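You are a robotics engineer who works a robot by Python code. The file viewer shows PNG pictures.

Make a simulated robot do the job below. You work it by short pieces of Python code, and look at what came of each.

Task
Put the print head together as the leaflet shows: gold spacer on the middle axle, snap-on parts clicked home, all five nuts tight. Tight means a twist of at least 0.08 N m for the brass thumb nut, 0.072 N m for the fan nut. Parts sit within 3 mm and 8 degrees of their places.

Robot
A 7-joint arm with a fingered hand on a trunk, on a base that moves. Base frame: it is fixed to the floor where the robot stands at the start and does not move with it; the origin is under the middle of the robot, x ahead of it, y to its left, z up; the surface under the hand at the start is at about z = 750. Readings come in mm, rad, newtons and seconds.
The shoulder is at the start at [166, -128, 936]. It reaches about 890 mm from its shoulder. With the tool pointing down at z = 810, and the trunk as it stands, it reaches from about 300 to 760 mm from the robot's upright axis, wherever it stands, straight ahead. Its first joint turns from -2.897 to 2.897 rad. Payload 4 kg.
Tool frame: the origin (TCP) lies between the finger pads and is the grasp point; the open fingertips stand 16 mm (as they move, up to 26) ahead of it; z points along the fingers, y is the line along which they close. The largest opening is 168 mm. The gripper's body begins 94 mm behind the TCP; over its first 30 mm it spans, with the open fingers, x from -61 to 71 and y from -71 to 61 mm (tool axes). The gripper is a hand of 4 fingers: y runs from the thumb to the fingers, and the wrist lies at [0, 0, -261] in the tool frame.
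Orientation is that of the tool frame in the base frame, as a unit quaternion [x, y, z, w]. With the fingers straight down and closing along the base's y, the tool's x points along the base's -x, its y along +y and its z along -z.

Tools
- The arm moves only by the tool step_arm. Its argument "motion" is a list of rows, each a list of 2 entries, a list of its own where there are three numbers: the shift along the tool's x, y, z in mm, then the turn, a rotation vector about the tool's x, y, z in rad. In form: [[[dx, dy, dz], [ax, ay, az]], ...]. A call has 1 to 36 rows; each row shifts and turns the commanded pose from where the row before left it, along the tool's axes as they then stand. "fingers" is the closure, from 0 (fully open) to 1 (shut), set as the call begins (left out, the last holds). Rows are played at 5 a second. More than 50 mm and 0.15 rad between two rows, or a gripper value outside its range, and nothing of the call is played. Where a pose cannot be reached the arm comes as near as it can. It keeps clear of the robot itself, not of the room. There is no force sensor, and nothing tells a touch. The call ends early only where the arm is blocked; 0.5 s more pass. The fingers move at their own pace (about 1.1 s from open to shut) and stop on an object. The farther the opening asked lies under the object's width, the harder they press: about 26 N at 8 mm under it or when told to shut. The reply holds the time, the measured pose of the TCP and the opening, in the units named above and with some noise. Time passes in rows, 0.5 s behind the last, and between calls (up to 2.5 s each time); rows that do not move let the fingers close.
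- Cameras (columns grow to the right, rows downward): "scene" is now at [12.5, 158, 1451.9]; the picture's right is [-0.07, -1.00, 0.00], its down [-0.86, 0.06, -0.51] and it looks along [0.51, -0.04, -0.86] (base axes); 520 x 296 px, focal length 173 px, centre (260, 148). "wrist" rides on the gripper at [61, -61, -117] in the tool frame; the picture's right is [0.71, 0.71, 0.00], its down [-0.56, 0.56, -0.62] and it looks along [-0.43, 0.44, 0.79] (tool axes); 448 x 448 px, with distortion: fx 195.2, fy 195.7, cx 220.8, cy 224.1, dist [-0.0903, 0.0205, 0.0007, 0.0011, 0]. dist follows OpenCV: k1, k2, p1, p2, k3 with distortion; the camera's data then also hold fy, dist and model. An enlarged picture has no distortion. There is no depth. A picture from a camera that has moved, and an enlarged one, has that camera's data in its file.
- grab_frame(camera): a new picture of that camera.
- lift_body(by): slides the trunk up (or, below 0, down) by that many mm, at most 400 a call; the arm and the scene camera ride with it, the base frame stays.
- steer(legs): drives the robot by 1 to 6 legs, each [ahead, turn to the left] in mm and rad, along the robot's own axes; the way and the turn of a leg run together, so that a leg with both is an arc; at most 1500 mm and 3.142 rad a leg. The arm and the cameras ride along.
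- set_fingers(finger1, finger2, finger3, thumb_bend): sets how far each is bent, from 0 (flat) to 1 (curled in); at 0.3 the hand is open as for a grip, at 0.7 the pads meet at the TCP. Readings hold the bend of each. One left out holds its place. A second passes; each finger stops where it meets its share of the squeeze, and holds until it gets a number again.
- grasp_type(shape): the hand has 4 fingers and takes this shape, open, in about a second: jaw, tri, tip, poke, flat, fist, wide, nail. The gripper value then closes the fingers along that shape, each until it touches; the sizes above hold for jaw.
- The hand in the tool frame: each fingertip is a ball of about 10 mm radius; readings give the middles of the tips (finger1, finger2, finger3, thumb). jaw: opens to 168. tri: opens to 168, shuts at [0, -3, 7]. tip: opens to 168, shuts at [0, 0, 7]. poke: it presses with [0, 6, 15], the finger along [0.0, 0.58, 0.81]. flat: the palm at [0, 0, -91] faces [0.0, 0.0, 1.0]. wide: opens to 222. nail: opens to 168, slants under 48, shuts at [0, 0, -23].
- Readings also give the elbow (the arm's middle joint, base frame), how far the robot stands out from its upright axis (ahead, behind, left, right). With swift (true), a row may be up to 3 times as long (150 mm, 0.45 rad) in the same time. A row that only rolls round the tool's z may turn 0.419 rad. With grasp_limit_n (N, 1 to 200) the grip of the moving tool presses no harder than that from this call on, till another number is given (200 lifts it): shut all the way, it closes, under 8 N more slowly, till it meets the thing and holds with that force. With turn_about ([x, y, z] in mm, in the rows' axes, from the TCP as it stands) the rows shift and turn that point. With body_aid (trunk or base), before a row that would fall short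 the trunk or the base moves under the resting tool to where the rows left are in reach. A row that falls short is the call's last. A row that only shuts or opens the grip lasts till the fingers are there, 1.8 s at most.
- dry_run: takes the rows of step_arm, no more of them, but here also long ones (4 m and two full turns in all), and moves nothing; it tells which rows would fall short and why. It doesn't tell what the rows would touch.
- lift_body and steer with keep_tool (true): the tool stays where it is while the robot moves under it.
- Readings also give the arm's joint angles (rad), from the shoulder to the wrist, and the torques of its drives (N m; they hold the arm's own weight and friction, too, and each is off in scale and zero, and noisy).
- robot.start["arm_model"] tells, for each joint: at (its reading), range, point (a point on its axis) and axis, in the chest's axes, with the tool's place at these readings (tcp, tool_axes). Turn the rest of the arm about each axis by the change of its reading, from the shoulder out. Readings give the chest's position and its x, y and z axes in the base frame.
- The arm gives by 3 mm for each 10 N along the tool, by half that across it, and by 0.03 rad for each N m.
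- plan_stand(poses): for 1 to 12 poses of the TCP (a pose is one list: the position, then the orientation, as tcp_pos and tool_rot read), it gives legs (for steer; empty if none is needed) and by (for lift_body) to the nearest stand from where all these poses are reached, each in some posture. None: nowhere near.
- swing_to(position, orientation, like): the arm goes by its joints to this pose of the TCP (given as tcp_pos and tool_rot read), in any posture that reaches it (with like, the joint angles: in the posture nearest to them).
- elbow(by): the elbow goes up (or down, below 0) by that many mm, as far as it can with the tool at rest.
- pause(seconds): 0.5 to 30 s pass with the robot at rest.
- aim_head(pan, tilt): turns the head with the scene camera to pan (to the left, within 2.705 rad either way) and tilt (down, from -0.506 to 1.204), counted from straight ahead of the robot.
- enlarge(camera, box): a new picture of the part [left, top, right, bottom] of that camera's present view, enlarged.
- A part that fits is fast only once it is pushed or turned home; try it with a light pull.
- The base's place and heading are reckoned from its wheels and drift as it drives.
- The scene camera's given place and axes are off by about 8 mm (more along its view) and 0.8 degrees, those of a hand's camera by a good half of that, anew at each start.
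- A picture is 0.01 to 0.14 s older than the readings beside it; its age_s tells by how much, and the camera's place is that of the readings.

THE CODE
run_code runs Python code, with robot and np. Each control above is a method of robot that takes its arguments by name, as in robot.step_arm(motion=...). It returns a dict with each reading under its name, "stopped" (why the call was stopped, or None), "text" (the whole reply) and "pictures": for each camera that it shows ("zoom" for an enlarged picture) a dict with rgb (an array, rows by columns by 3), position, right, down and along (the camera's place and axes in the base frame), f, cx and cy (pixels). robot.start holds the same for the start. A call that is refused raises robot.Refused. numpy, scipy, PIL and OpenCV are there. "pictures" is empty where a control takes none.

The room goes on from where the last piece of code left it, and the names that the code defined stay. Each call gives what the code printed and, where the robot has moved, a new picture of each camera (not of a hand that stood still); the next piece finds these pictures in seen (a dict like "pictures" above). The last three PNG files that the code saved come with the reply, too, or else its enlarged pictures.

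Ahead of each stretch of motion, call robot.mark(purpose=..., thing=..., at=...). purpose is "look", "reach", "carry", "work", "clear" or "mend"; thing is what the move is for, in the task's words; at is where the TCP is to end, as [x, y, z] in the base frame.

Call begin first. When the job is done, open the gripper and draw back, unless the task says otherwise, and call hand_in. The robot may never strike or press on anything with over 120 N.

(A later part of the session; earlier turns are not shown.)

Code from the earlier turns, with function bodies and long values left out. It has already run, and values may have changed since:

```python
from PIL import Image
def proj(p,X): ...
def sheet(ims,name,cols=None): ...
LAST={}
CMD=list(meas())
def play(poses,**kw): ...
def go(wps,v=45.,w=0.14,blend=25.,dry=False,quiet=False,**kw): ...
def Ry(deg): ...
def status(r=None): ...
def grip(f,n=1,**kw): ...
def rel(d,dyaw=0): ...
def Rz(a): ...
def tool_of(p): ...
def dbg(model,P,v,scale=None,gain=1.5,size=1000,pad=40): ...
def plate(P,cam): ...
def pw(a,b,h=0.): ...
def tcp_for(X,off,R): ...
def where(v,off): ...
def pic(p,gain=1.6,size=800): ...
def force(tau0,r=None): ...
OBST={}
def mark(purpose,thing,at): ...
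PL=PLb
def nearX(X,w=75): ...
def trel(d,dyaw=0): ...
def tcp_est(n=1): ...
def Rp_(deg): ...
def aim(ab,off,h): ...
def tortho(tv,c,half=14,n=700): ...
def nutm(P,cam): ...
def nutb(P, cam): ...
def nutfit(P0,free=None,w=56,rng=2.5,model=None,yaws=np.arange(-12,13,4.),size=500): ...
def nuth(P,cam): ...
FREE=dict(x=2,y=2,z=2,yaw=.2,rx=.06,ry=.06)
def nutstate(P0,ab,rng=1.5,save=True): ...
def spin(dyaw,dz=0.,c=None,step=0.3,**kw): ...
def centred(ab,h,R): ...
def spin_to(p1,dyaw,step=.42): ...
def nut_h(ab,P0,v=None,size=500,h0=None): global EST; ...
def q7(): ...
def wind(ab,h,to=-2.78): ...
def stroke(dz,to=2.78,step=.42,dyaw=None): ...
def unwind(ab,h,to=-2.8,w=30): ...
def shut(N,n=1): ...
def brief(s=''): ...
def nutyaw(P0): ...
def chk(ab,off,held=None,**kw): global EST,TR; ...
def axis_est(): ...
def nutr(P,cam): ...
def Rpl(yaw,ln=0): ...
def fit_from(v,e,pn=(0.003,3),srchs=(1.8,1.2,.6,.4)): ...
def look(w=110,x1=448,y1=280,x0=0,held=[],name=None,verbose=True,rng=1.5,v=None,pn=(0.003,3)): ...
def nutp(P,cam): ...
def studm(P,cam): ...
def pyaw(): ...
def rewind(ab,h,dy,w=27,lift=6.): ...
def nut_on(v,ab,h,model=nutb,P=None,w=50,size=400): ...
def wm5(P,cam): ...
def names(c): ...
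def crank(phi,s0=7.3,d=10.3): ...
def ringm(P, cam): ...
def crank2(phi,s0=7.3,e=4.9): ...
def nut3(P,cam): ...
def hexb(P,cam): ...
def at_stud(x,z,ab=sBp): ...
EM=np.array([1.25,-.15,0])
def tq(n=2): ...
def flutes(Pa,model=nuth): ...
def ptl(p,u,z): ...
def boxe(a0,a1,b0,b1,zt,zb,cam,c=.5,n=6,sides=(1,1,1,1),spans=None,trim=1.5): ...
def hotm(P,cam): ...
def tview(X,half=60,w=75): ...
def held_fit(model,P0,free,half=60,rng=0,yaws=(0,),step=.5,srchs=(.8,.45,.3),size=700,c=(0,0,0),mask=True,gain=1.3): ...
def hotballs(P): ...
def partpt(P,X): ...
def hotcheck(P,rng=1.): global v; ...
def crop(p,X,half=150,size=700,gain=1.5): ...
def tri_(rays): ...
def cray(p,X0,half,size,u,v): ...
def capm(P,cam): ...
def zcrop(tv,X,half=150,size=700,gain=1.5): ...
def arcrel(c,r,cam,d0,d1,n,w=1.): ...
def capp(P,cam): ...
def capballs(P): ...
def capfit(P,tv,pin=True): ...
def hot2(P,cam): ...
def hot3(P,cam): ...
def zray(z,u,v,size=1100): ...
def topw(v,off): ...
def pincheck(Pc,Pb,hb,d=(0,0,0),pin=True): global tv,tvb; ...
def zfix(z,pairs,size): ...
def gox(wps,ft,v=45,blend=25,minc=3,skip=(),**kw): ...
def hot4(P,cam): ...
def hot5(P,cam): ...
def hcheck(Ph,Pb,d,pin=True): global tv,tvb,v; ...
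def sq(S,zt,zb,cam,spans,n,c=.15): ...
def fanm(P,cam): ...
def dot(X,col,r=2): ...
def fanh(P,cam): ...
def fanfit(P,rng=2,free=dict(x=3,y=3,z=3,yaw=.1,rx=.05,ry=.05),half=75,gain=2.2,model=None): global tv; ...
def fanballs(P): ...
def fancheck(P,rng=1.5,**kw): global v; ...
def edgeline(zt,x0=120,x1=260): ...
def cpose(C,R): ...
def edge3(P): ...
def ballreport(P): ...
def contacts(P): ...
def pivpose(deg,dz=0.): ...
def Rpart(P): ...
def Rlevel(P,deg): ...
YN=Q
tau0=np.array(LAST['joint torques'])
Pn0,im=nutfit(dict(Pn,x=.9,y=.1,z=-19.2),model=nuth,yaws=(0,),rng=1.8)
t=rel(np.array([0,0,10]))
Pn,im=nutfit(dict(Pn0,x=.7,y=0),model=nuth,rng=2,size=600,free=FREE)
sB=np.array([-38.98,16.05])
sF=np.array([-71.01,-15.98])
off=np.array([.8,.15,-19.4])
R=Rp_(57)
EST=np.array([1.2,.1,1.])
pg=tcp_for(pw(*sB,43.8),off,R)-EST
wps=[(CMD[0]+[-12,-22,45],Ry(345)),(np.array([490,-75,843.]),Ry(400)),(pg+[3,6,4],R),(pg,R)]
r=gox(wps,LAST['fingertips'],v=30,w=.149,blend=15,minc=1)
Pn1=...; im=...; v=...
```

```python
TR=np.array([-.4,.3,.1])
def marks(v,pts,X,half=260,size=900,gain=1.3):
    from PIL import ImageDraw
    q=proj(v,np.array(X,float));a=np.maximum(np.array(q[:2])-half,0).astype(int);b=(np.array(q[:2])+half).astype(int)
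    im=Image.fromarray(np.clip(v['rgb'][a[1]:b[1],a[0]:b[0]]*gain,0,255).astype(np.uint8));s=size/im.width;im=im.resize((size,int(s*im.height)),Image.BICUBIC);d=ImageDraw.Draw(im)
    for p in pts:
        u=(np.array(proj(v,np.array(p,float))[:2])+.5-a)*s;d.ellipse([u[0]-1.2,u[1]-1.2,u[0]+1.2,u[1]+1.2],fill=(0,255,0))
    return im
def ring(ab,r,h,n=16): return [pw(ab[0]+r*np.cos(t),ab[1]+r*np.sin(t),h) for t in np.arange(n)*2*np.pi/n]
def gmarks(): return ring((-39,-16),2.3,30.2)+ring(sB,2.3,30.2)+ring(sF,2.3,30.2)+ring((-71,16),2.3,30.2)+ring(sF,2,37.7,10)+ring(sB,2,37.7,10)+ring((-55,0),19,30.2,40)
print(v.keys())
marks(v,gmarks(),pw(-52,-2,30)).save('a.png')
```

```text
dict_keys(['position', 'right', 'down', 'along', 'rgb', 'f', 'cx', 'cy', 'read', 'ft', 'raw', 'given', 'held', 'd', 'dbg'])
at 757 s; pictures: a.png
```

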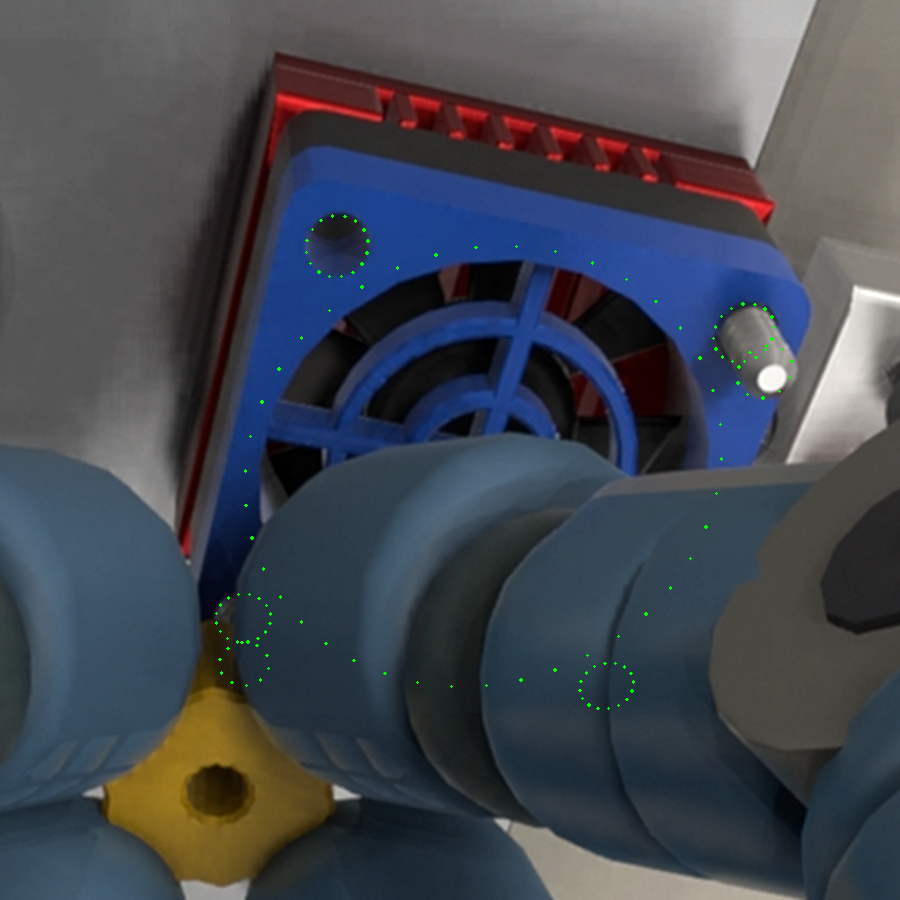

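```python
Rtrue=tool_of(v)[1];ES=[tool_of(v)[0]-CMD[0]];EST=np.array([2.8,1.25,1.15]);off=np.array([.85,.2,-19.2])
t=aim(sB,off,42.2);mark('carry','fan nut',t[0]);go([t],v=1.5);tau0=np.array(LAST['joint torques'])
v=look(w=90,y1=280,held=[(off+[0,0,5],13)],rng=1.5);print(where(v,off)-[*sB,0]);ES.append(tool_of(v)[0]-CMD[0]);print(ES)
marks(v,gmarks(),pw(-52,-2,30)).save('a.png')
```

```text
t 758.4 tcp [ 459.9 -126.   836.7] err [2.1 0.4 2.6] roterr mrad [ 3.  2. -5.] yaw 59.9 w 12.9
   q [1.492, -1.557, 0.367, 2.311, -0.003, 0.466, -2.691] tau [-0.53, -0.09, -10.11, -3.34, -0.02, -0.04, -0.1] cz 1104.5 tips [-0.4, 16.7, 7.5] [-0.4, -16.1, 6.9]
view 0 edges 70/150 inl 64 mad 0.043 d [-2.5  0.1 -1.8] [0.09 0.24 0.66] sd [0.5  0.36 0.24] | starts [63, 64, 64, 36, 35]
  tool in plate [-39.89  15.    61.99] tilt mrad [-0.1  5.7] yaw 56.72 true-read [ 0.1  0.7 -0.8] true-CMD [2.2 1.1 1.7]
[-0.61  -0.118 42.79 ]
[array([3.185, 1.463, 1.164]), array([2.195, 1.121, 1.741])]
at 758 s; pictures: scene, wrist, a.png
```

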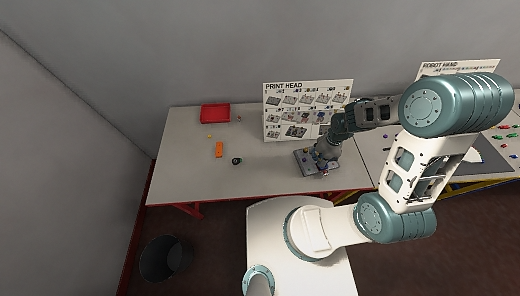

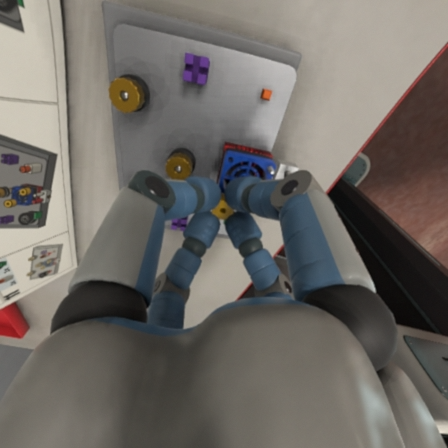

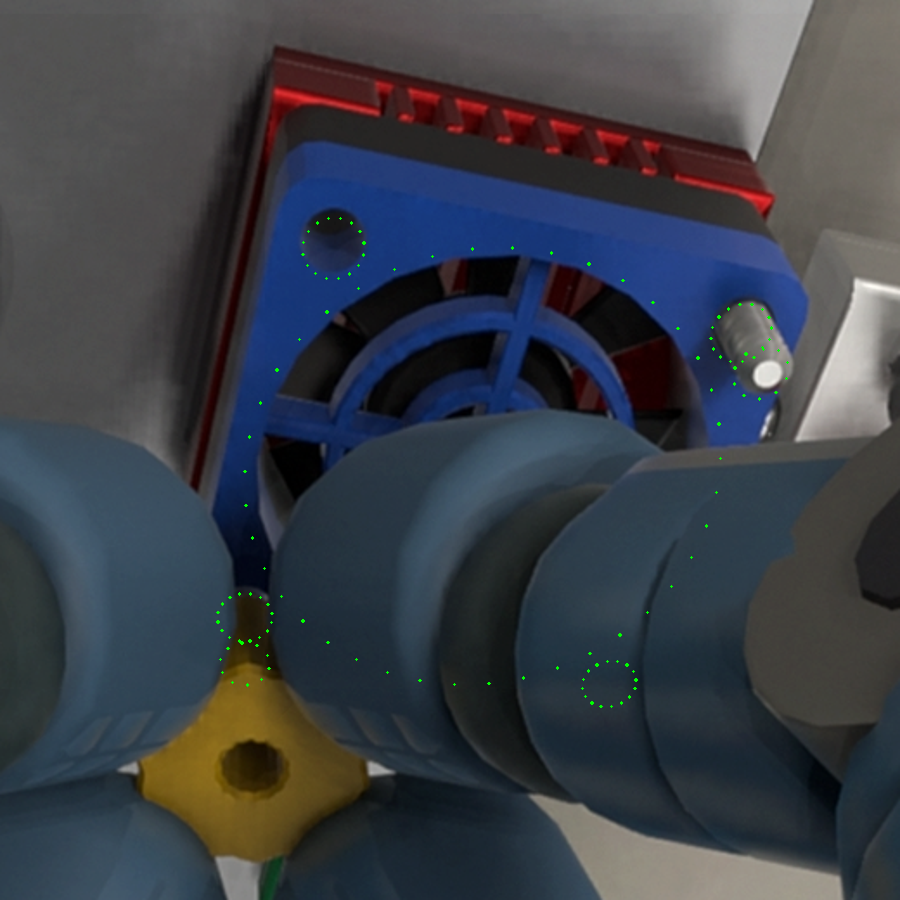

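```python
EST=np.array([2.55,1.3,1.45]);Rtrue=tool_of(v)[1]
ps=[aim(sB,off,h) for h in [41.6,40.9,40.2,39.5,38.8,38.1,37.4,36.6,35.8,35.]]
mark('carry','fan nut',ps[-1][0]);status(play(ps));print(force(tau0))
Pn1,im=nutfit(Pn1,model=nuth,rng=1,yaws=(0,),size=600,free=FREE)
v=look(w=90,y1=280,held=[(off+[0,0,5],13)],rng=1.5);print(where(v,off)-[*sB,0]);ES.append(tool_of(v)[0]-CMD[0])
sheet([im,marks(v,gmarks(),pw(-52,-2,30))],'a.png')
```

```text
t 760.7 tcp [ 459.2 -127.3  828. ] err [ 1.2 -0.9  1.4] roterr mrad [ 3.  2. -5.] yaw 59.9 w 13.0
   q [1.489, -1.552, 0.391, 2.313, -0.003, 0.44, -2.693] tau [-0.31, -0.48, -9.98, -2.81, 0.07, -0.16, -0.03] cz 1104.5 tips [-0.4, 16.7, 7.5] [-0.4, -16.1, 6.9]
[ 0.206 -0.252 -1.83 ]
  view 0 edges 36/50 inl 35 mad 0.040
   x=0.97(0.41) y=-0.18(0.57) z=-18.29(0.85) yaw=-3.92(1.08) rx=-1.24(1.16) ry=-1.70(0.95)
view 0 edges 68/150 inl 62 mad 0.051 d [-2.7 -0.5 -1.2] [-0.19  0.39  0.27] sd [0.48 0.35 0.23] | starts [62, 62, 62, 34, 31]
  tool in plate [-39.8   14.43  54.86] tilt mrad [-0.1  6. ] yaw 56.74 true-read [0.9 1.4 0.8] true-CMD [2.1 0.6 2.1]
[-0.522 -0.683 35.665]
at 761 s; pictures: scene, wrist, a.png
```

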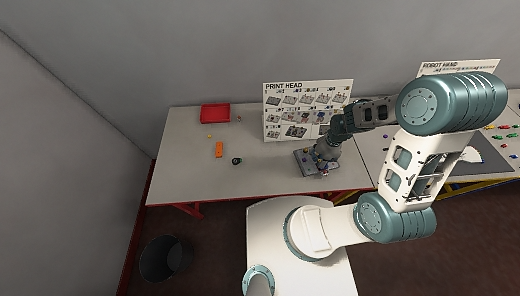

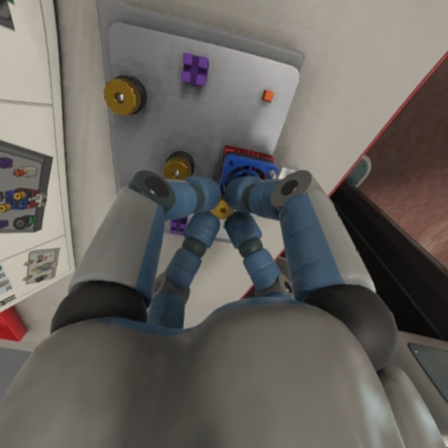

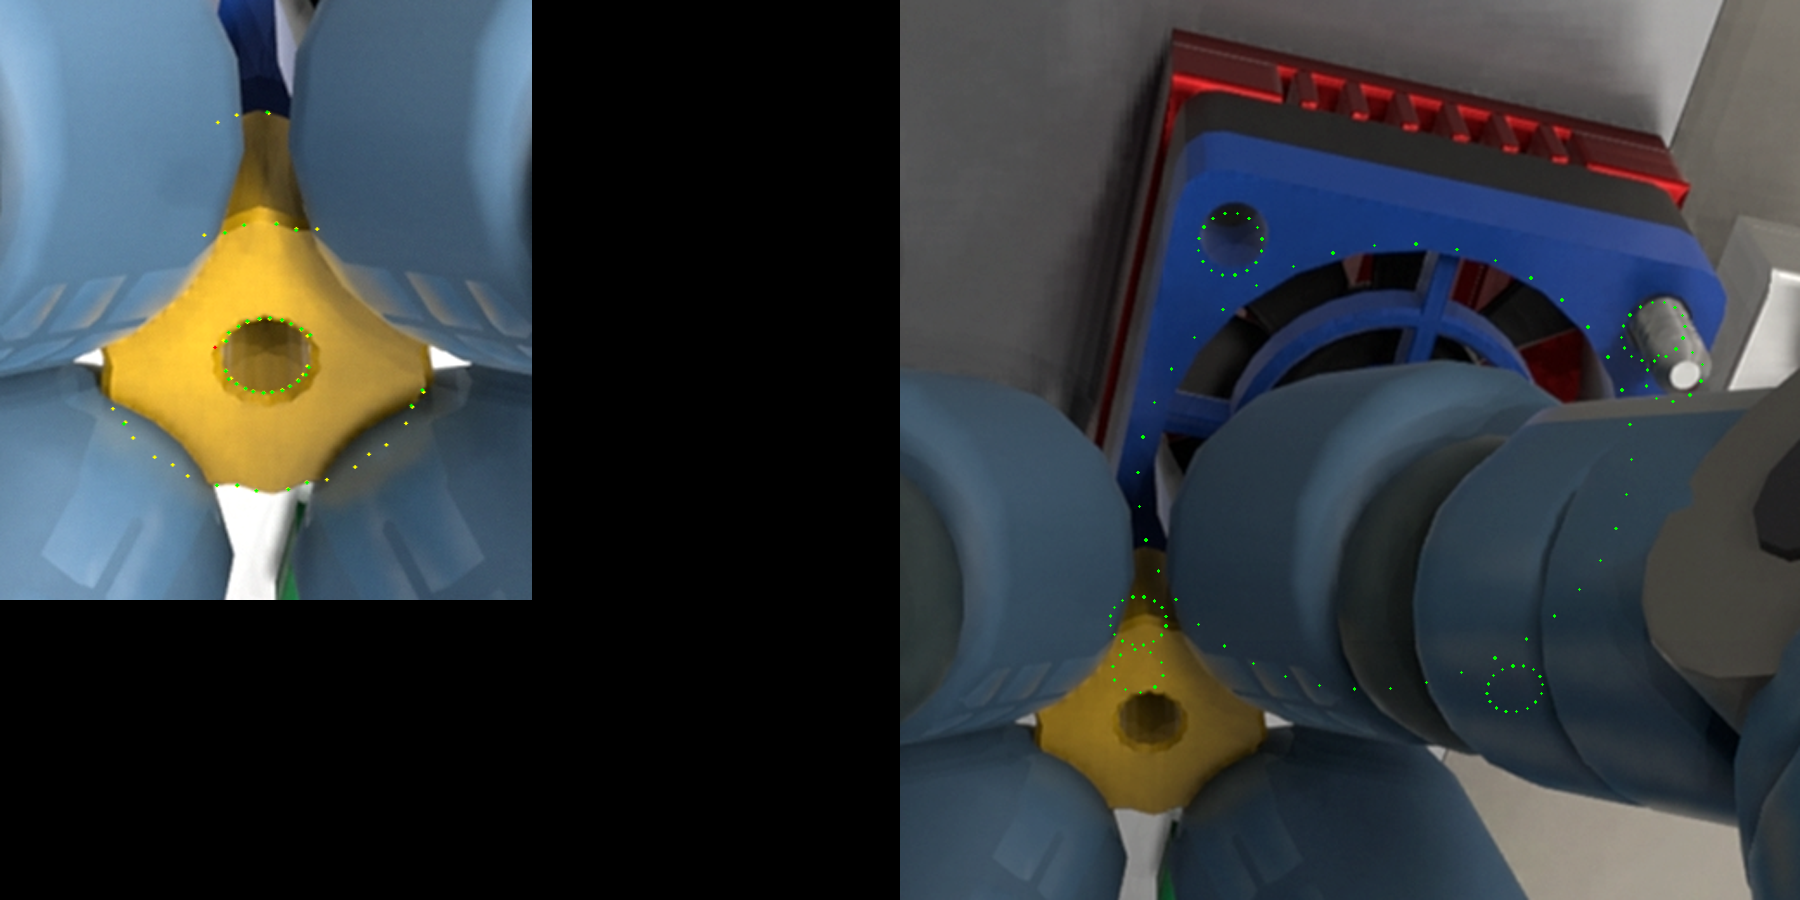

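```python
EST=np.array([2.5,1.2,1.6])
ps=[aim(sB,off,h) for h in [34.2,33.4,32.7,32.3]]
mark('carry','fan nut',ps[-1][0]);status(play(ps));print(force(tau0))
Pn2,im=nutfit(Pn1,model=nuth,rng=1,yaws=(0,),size=600,free=FREE)
v=look(w=90,y1=280,held=[(off+[0,0,5],13)],rng=1.5);print(where(v,off)-[*sB,0],where(v,partpt(Pn2,(0,0,0)))-[*sB,0]);ES.append(tool_of(v)[0]-CMD[0])
sheet([im,marks(v,gmarks(),pw(-52,-2,30))],'a.png')
```

```text
t 761.6 tcp [ 460.7 -125.7  825.8] err [2.6 0.6 2. ] roterr mrad [2. 1. 4.] yaw 60.4 w 13.2
   q [1.487, -1.552, 0.401, 2.311, -0.003, 0.429, -2.7] tau [-0.24, -0.34, -9.85, -2.49, -0.07, -0.16, -0.06] cz 1104.5 tips [-0.4, 16.7, 7.5] [-0.4, -16.1, 6.9]
[ 0.13   0.131 -2.616]
  view 0 edges 37/50 inl 35 mad 0.027
   x=0.74(0.29) y=-0.48(0.34) z=-17.81(0.54) yaw=-3.61(1.00) rx=-1.95(0.84) ry=-1.21(0.88)
view 0 edges 68/150 inl 62 mad 0.043 d [-2.7  0.3 -1.9] [-0.15 -0.01  0.2 ] sd [0.48 0.35 0.23] | starts [62, 61, 61, 62, 27]
  tool in plate [-39.22  15.03  51.71] tilt mrad [-0.2  4.9] yaw 57.21 true-read [-0.1  0.5 -0.2] true-CMD [2.6 1.1 1.8]
[ 0.047 -0.102 32.513] [ 0.56  -0.57  33.903]
at 762 s; pictures: scene, wrist, a.png
```

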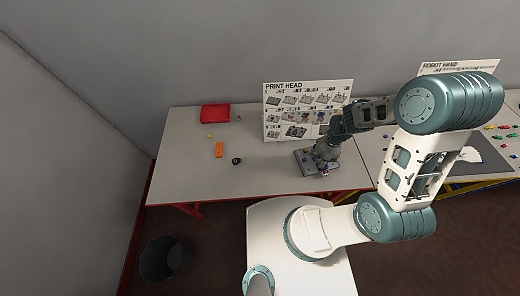

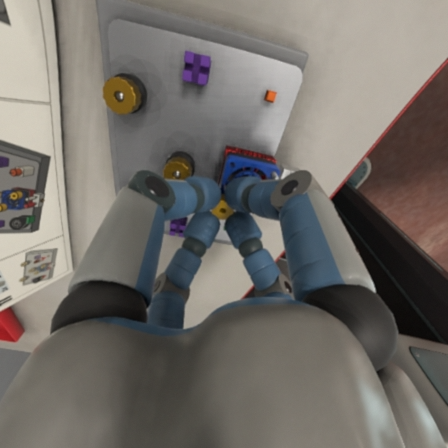

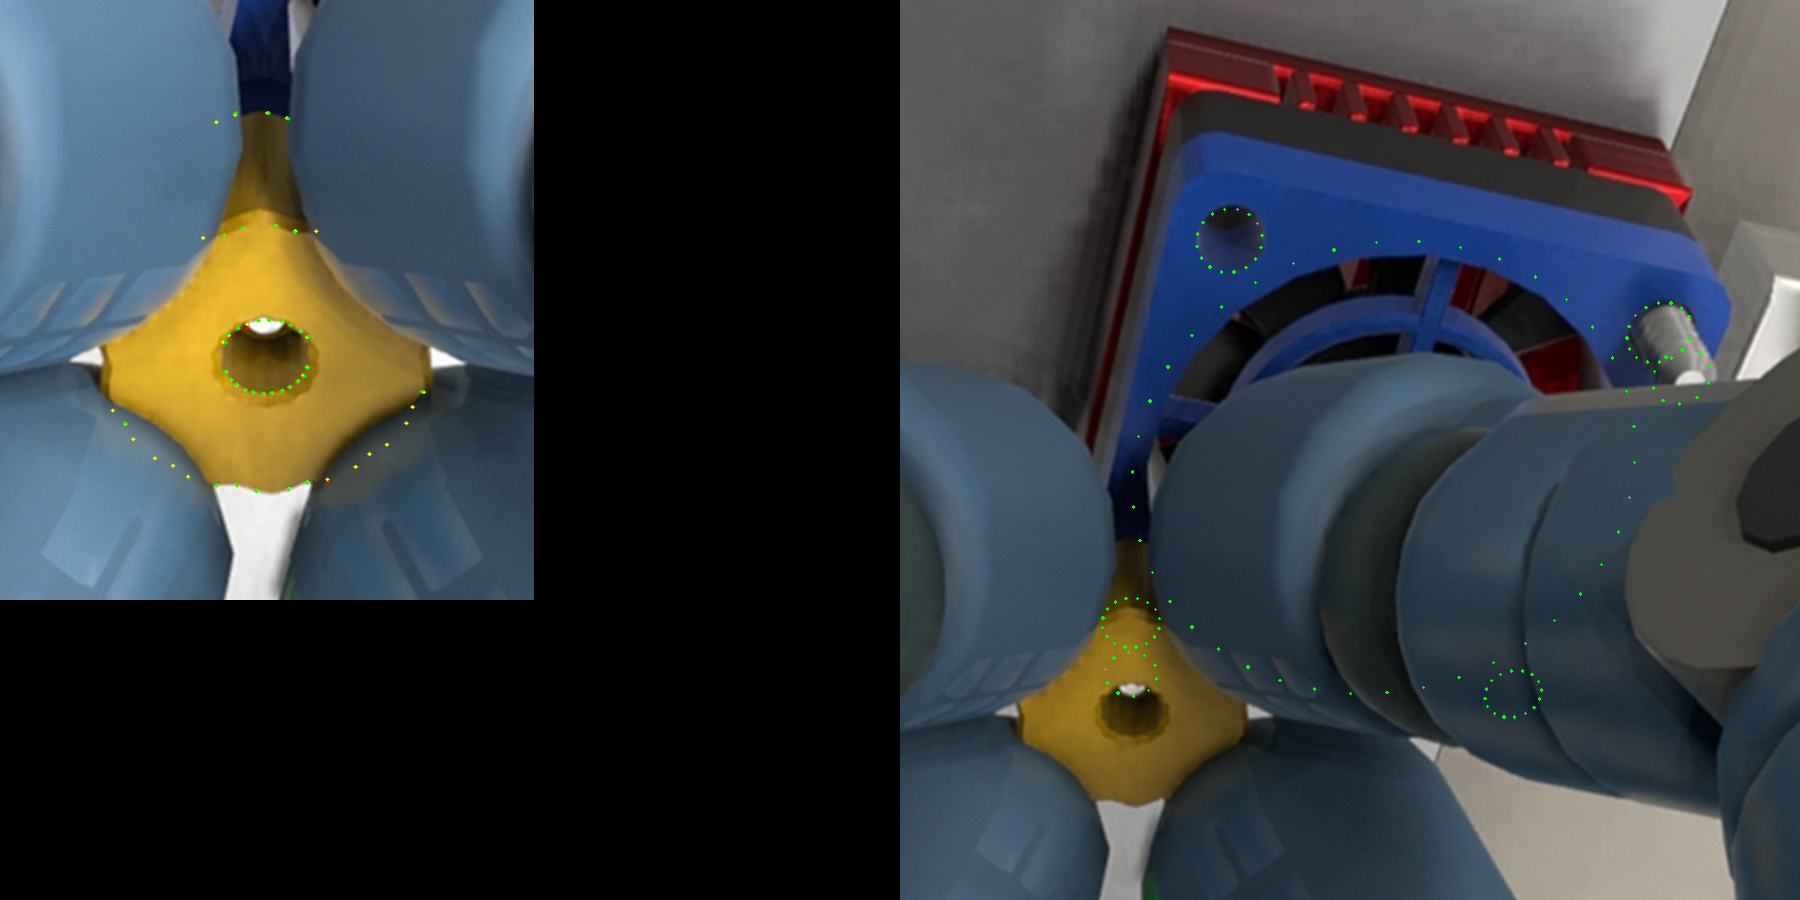

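```python
EST_ax=axis_est();print(EST_ax)
mark('work','fan nut',CMD[0])
c=np.array([.85,.2,0])-EM
play(spin(np.degrees(q7()-2.8),-1.1,c=c,step=.42),swift=True);brief('stroke')
Pn3,im=nutfit(Pn2,model=nuth,rng=1,yaws=np.arange(-12,13,3.),size=600,free=dict(x=2,y=2,z=1,yaw=.2))
TR=np.array([.5,1.,-.2])
v=look(w=90,y1=280,held=[(off+[0,0,5],13)],rng=1.5);print(where(v,off)-[*sB,0],where(v,partpt(Pn3,(0,0,0)))-[*sB,0])
sheet([im,marks(v,gmarks(),pw(-52,-2,30))],'a.png')
```

```text
[3.251 2.21  1.6  ]
stroke t 765.0 q7 2.803 tau7 -0.05 F [-0.5  0.3  0.7] tips [ 17.  -0.  -1.  17. -16.  -0.  -0. -16.]
  view 0 edges 35/49 inl 35 mad 0.026
   x=0.64(0.24) y=-0.46(0.26) z=-17.74(0.52) yaw=-3.96(1.00)
view 0 edges 68/150 inl 65 mad 0.014 d [-0.9  0.5 -3.9] [-1.19 -0.46  0.48] sd [0.29 0.35 0.17] | starts [65, 65, 65, 35, 65]
  tool in plate [-38.52  15.14  50.86] tilt mrad [3.8 6.9] yaw 101.99 true-read [ 0.5  0.2 -0.5] true-CMD [3.5 1.  2.1]
[ 0.165  0.012 31.669] [ 0.848 -0.063 33.131]
at 765 s; pictures: scene, wrist, a.png
```

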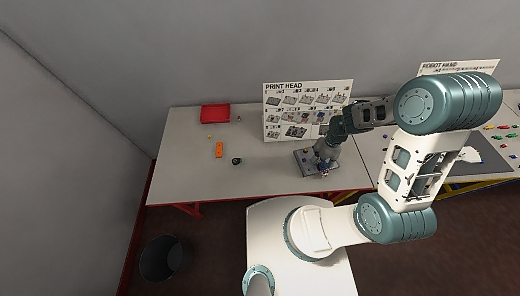

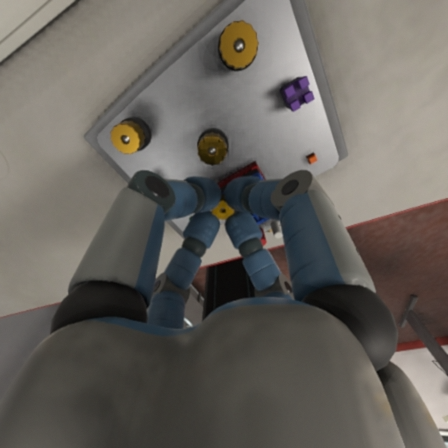

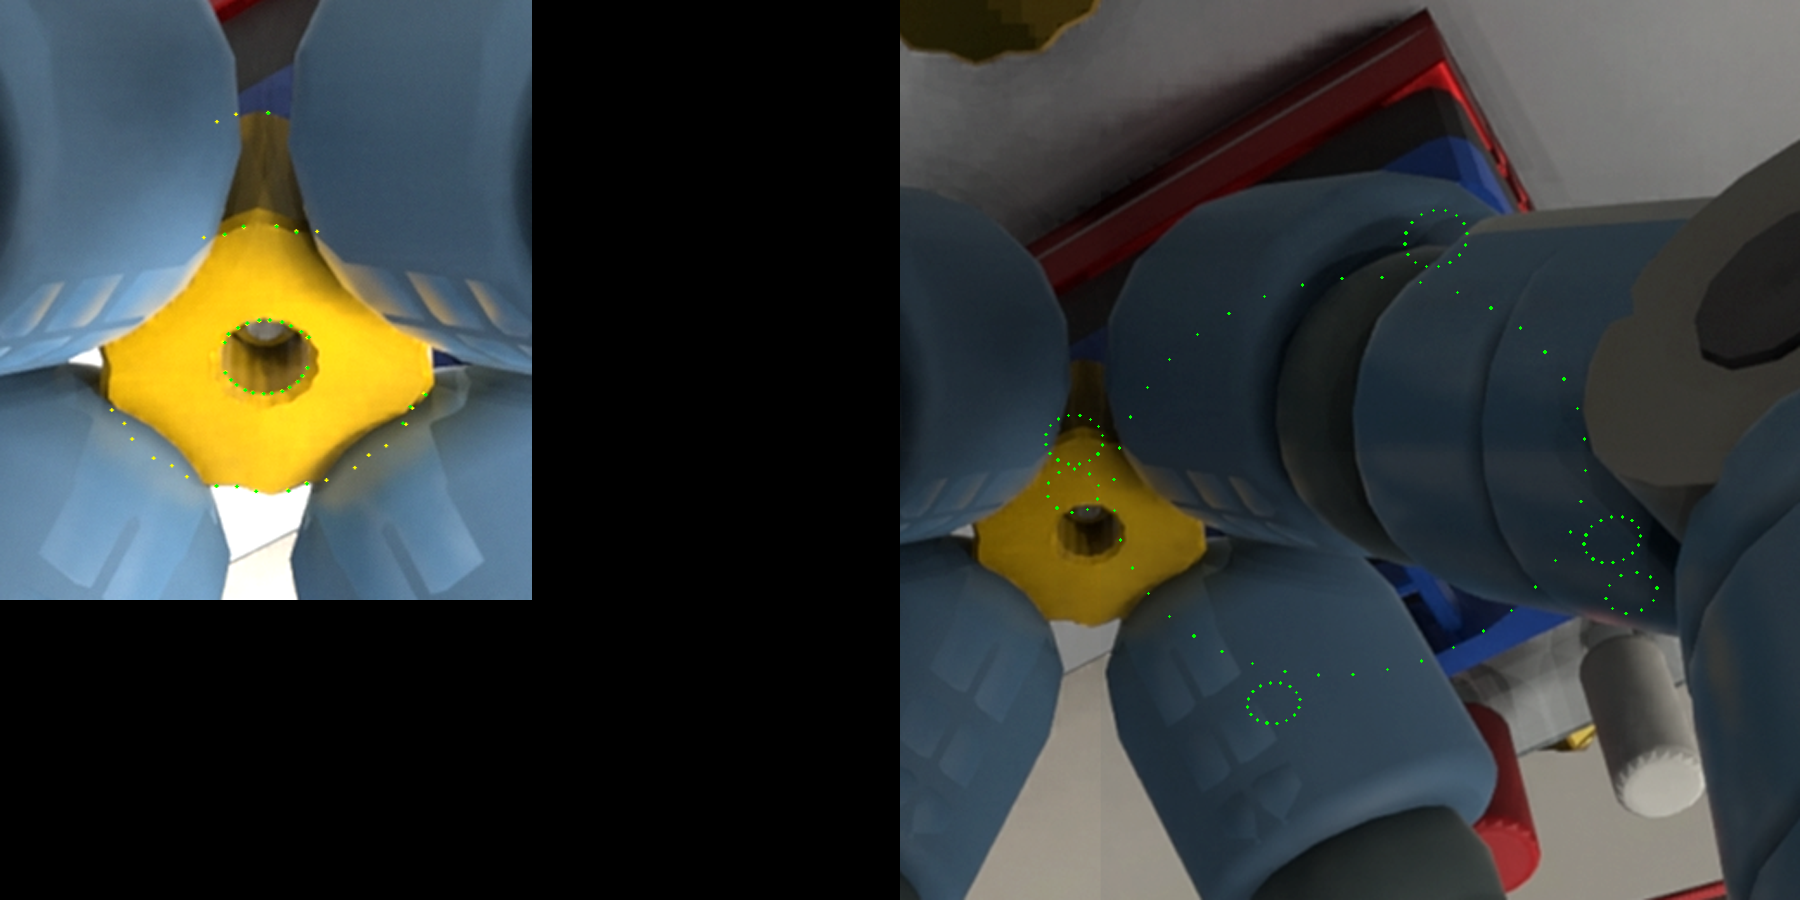

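```python
EST=np.array([3.15,2.15,1.9]);mark('work','fan nut',CMD[0])
unwind(sB,50.9,w=24);brief('wound')
TR=np.array([0,.5,-.2])
v=look(w=90,y1=280,held=[(off+[0,0,5],10)],rng=1.5)
im=nut_on(v,sB,31.6,model=nuth,P=YN,size=600)
sheet([im,marks(v,gmarks(),pw(-52,-2,30))],'a.png')
```

```text
wound t 768.7 q7 -2.803 tau7 -0.02 F [-0.1  0.2 -0.4] tips [ 21.  -0.   0.  21. -21.   0.  -1. -22.]
view 0 edges 69/150 inl 64 mad 0.038 d [-0.5 -0.3 -2.1] [0.18 0.9  0.86] sd [0.49 0.26 0.15] | starts [64, 51, 64, 23, 36]
  tool in plate [-40.06  14.8   49.95] tilt mrad [1.8 3.4] yaw 63.07 true-read [-0.8  1.5  0.2] true-CMD [2.1 0.8 1. ]
  view 0 edges 49/49 inl 49 mad 0.026
   x=1.46(0.19) y=-0.46(0.19) z=-17.26(0.38) yaw=9.34(0.66)
underside h 32.51 (by size 32.70), side 0.03 flutes at 21.0
at 769 s; pictures: scene, wrist, a.png
```

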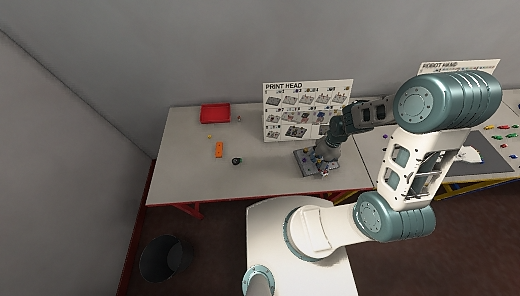

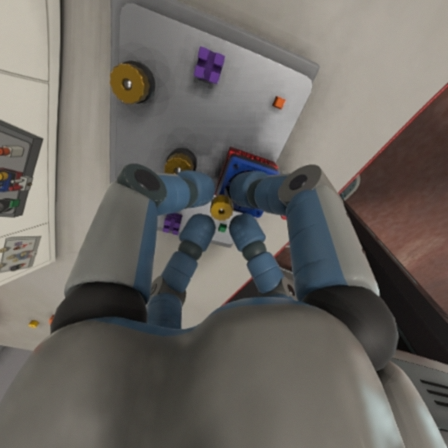

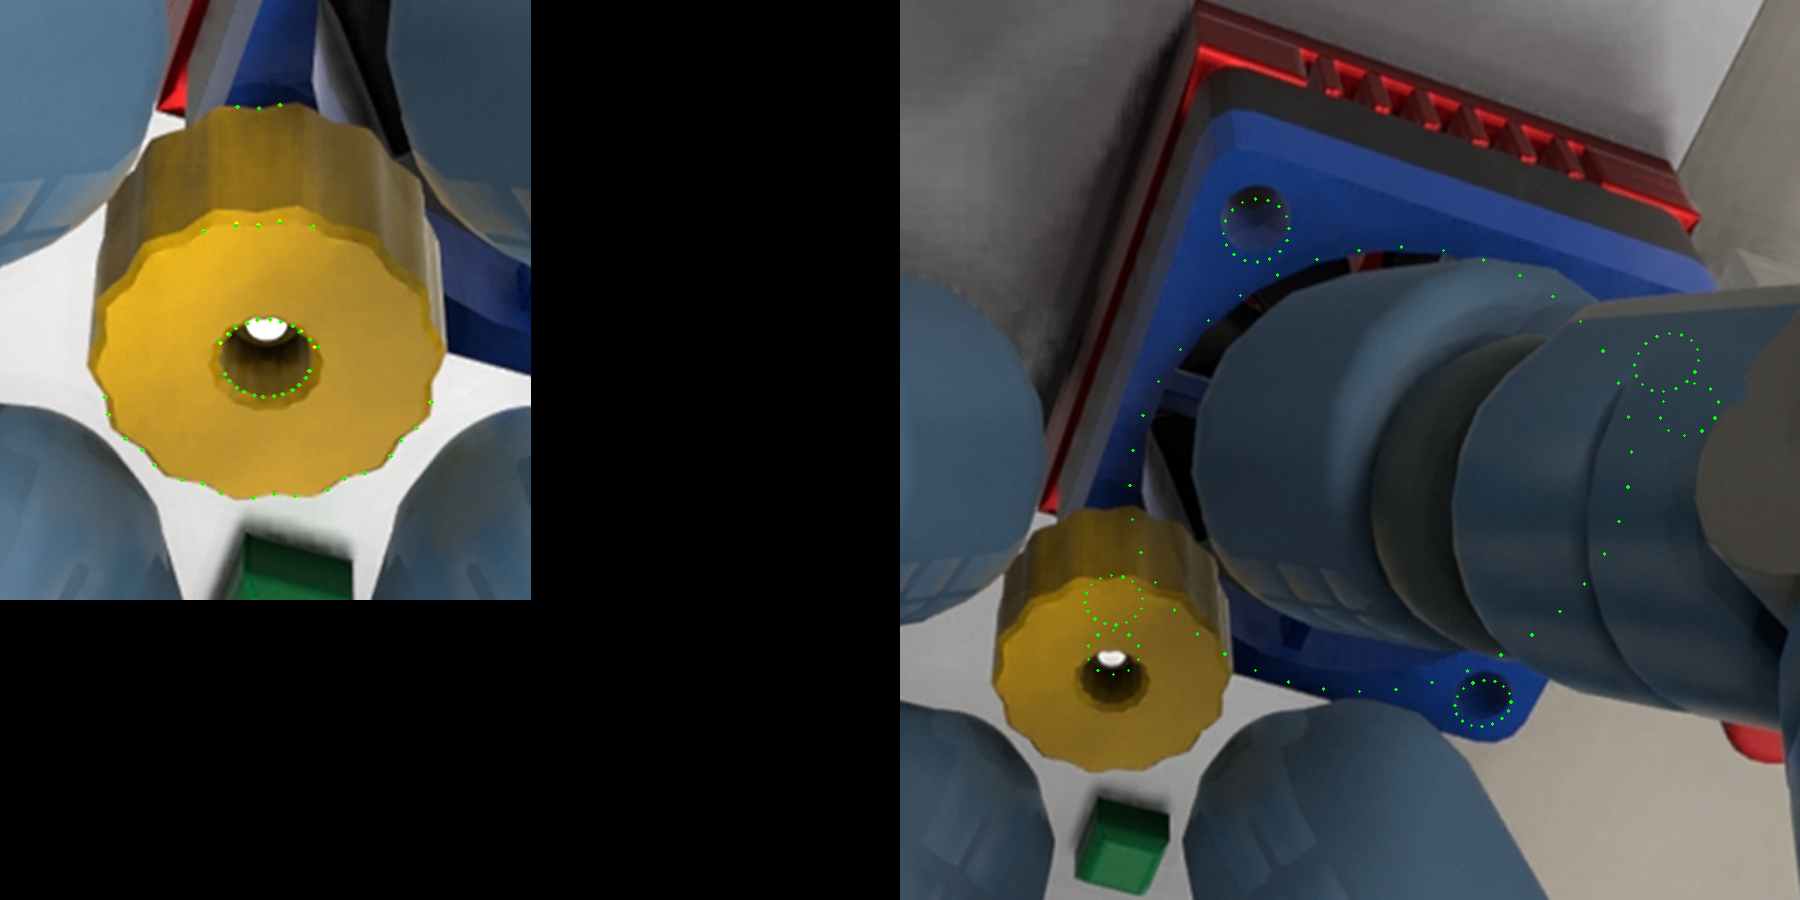

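```python
EST=np.array([2.7,1.6,1.7]);ims=[]
for k in range(2):
    if k: unwind(sB,50.8,w=24);brief('wound')
    shut(5);brief('shut');stroke(-.3,to=2.8);brief('stroke')
    ims.append(crop(nearX([1,0,-9],40),CMD[0],1,1) if 0 else pic(nearX([1,0,-9],36),1.4,600))
    if LAST['joint torques'][6]>.05: break
sheet(ims,'a.png',2)
```

```text
shut t 769.8 q7 -2.8 tau7 -0.04 F [-0.1 -0.4  1. ] tips [ 15.   0.  -0.  16. -16.   1.  -0. -17.]
stroke t 773.3 q7 2.803 tau7 -0.06 F [0.5 2.3 3.2] tips [ 15.   0.  -0.  16. -16.   1.  -0. -16.]
wound t 776.9 q7 -2.801 tau7 -0.04 F [ 0.2 -0.3 -0.6] tips [ 22.   0.   0.  21. -21.   1.   0. -21.]
shut t 778.3 q7 -2.796 tau7 -0.05 F [ 0.2  0.4 -1.6] tips [ 16.  -0.   0.  16. -16.  -0.   0. -16.]
stroke t 781.7 q7 2.8 tau7 -0.08 F [-0.1 -0.5  0.8] tips [ 16.  -0.   0.  15. -16.   0.   0. -16.]
at 782 s; pictures: scene, wrist, a.png
```

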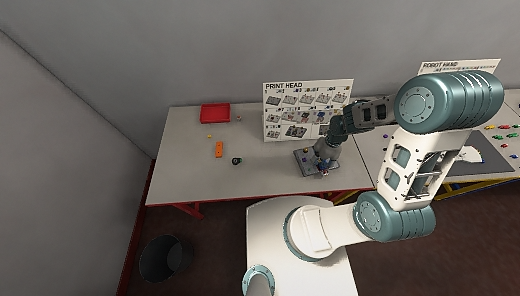

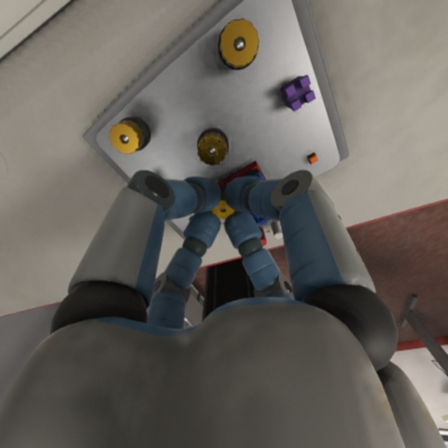

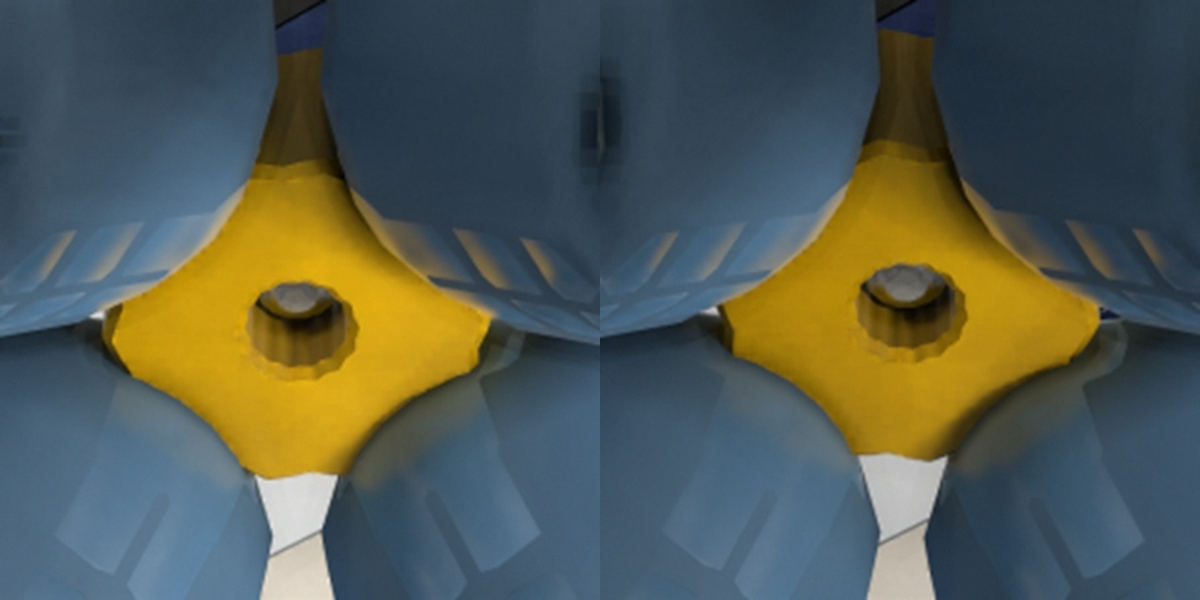

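```python
ims=[]
unwind(sB,50.5,w=24);brief('wound')
shut(5);brief('shut');stroke(-.3,to=2.8);brief('stroke');ims.append(pic(nearX([1,0,-9],36),1.4,500))
if LAST['joint torques'][6]<.04:
    unwind(sB,50.3,w=24);brief('wound');shut(5);brief('shut');ims.append(pic(nearX([1,0,-9],36),1.4,500))
    for k in range(3):
        stroke(-.1,dyaw=-105);brief('part');ims.append(pic(nearX([1,0,-9],36),1.4,500))
        if LAST['joint torques'][6]>.04: break
sheet(ims,'a.png',3)
```

```text
wound t 785.4 q7 -2.81 tau7 0.02 F [ 0.1 -0.2 -1.2] tips [ 22.  -0.  -0.  21. -21.   0.   0. -21.]
shut t 786.6 q7 -2.806 tau7 -0.07 F [-0.6  0.4 -0.6] tips [ 16.   0.  -0.  15. -16.   0.   0. -16.]
stroke t 790.0 q7 2.805 tau7 -0.06 F [-0.8 -0.9  1.5] tips [ 16.   0.  -0.  15. -16.   0.   0. -16.]
wound t 793.8 q7 -2.803 tau7 -0.05 F [-0.3 -0.1  0.8] tips [ 21.   1.   1.  21. -22.   0.  -0. -21.]
shut t 794.9 q7 -2.803 tau7 -0.07 F [ 0.1  0.1 -0.9] tips [ 14.   0.  -0.  14. -14.  -0.  -0. -13.]
part t 796.5 q7 -0.969 tau7 -0.04 F [ 0.1 -0.6 -4.4] tips [ 13.  -0.  -0.  13. -13.  -0.   0. -13.]
part t 798.0 q7 0.866 tau7 -0.01 F [-1.3  0.7 -3.6] tips [ 13.  -0.  -0.  13. -13.  -0.   0. -13.]
part t 799.6 q7 2.702 tau7 -0.03 F [  2.2   0.2 -10.4] tips [  9.   0.  -0.  10. -10.   1.   0. -11.]
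at 800 s; pictures: scene, wrist, a.png
```

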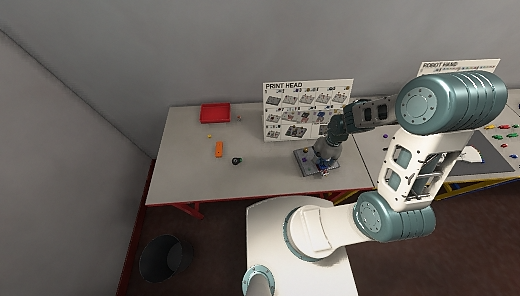

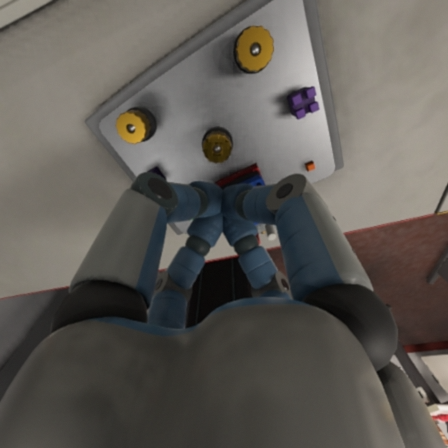

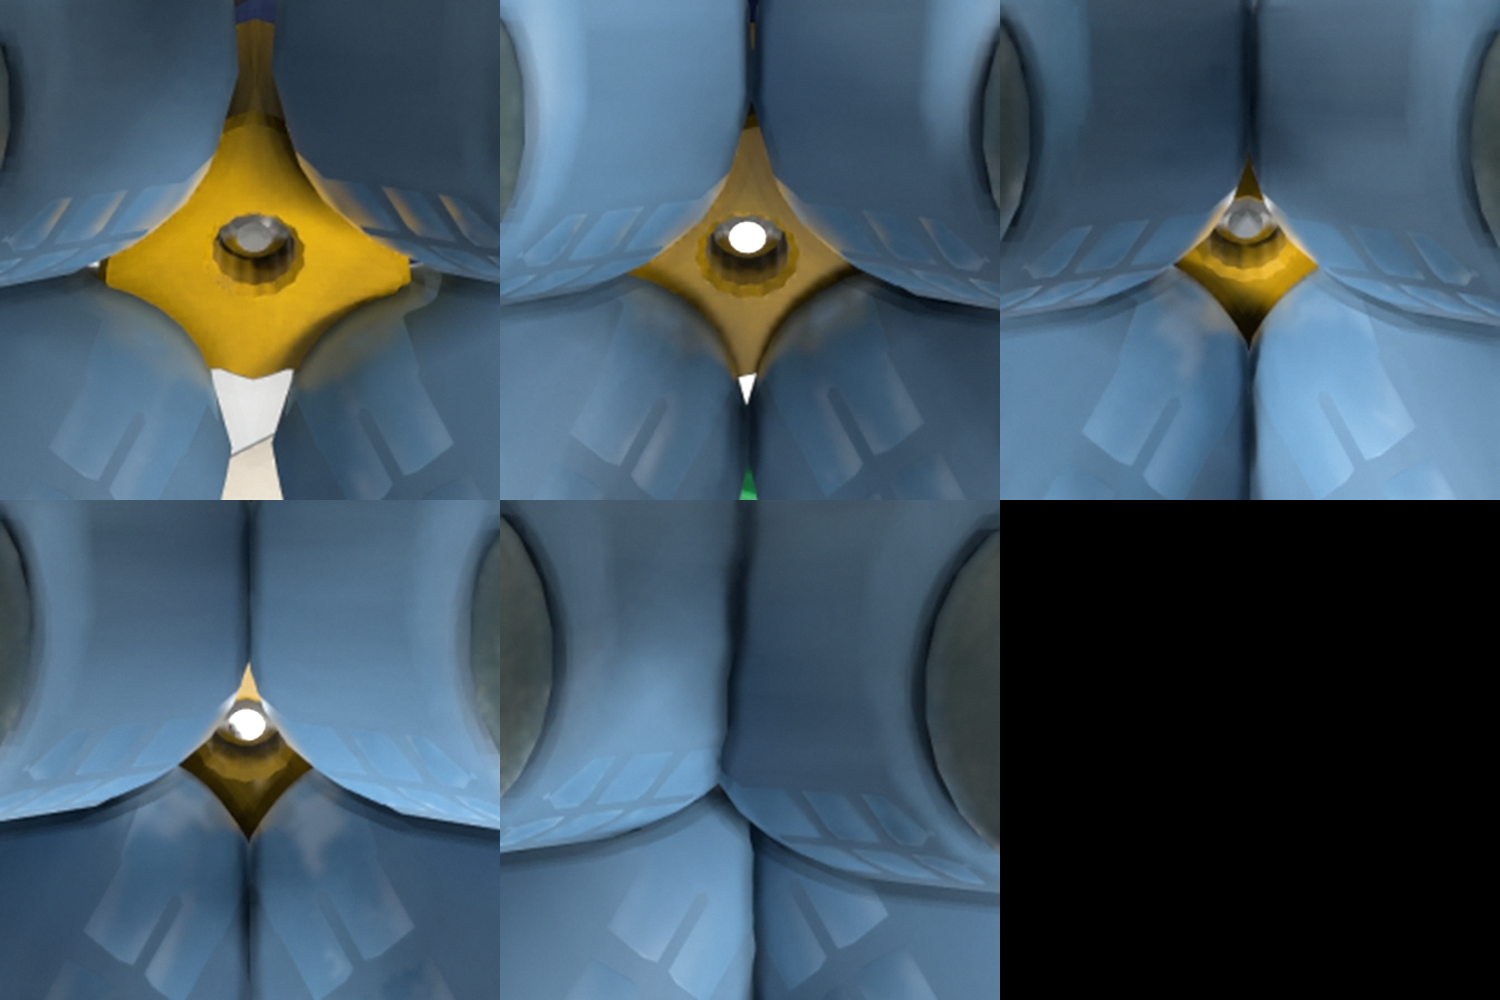

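```python
mark('mend','fan nut',centred(sB,48.4,None)[0])
ps=spin_to(centred(sB,48.4,None)[0],np.degrees(q7()-.34))
ps=[(CMD[0]+[0,0,1.],Rz(.01)@CMD[1]),(CMD[0]+[0,0,1.],Rz(.03)@CMD[1])]+ps
play(ps,swift=True,fingers=1-25/168,grasp_limit_n=200);brief('wound');print(pyaw())
TR=np.array([1,1.5,-.2])
v=look(w=90,y1=280,held=[(off+[0,0,5],10)],rng=1.5)
im=nut_on(v,sB,30.4,model=nuth,P=YN,size=600)
sheet([im,marks(v,gmarks(),pw(-52,-2,30))],'a.png')
```

```text
wound t 801.7 q7 0.337 tau7 -0.07 F [-0.2 -0.3 -1.2] tips [ 22.   1.   0.  22. -21.   0.  -0. -23.]
-116.42212882317348
view 0 edges 62/150 inl 59 mad 0.020 d [ 0.8 -0.8  1.6] [ 1.31 -1.39 -1.74] sd [0.44 0.38 0.14] | starts [59, 46, 59, 35, 50]
  tool in plate [-38.96  17.27  48.53] tilt mrad [-3.3  0.9] yaw -116.66 true-read [0.7 2.9 1.2] true-CMD [2.7 2.8 1.8]
  view 0 edges 49/49 inl 49 mad 0.030
   x=0.87(0.19) y=0.14(0.19) z=-18.35(0.39) yaw=-9.55(0.65)
underside h 29.50 (by size 30.18), side 0.14 flutes at 2.4
at 802 s; pictures: scene, wrist, a.png
```

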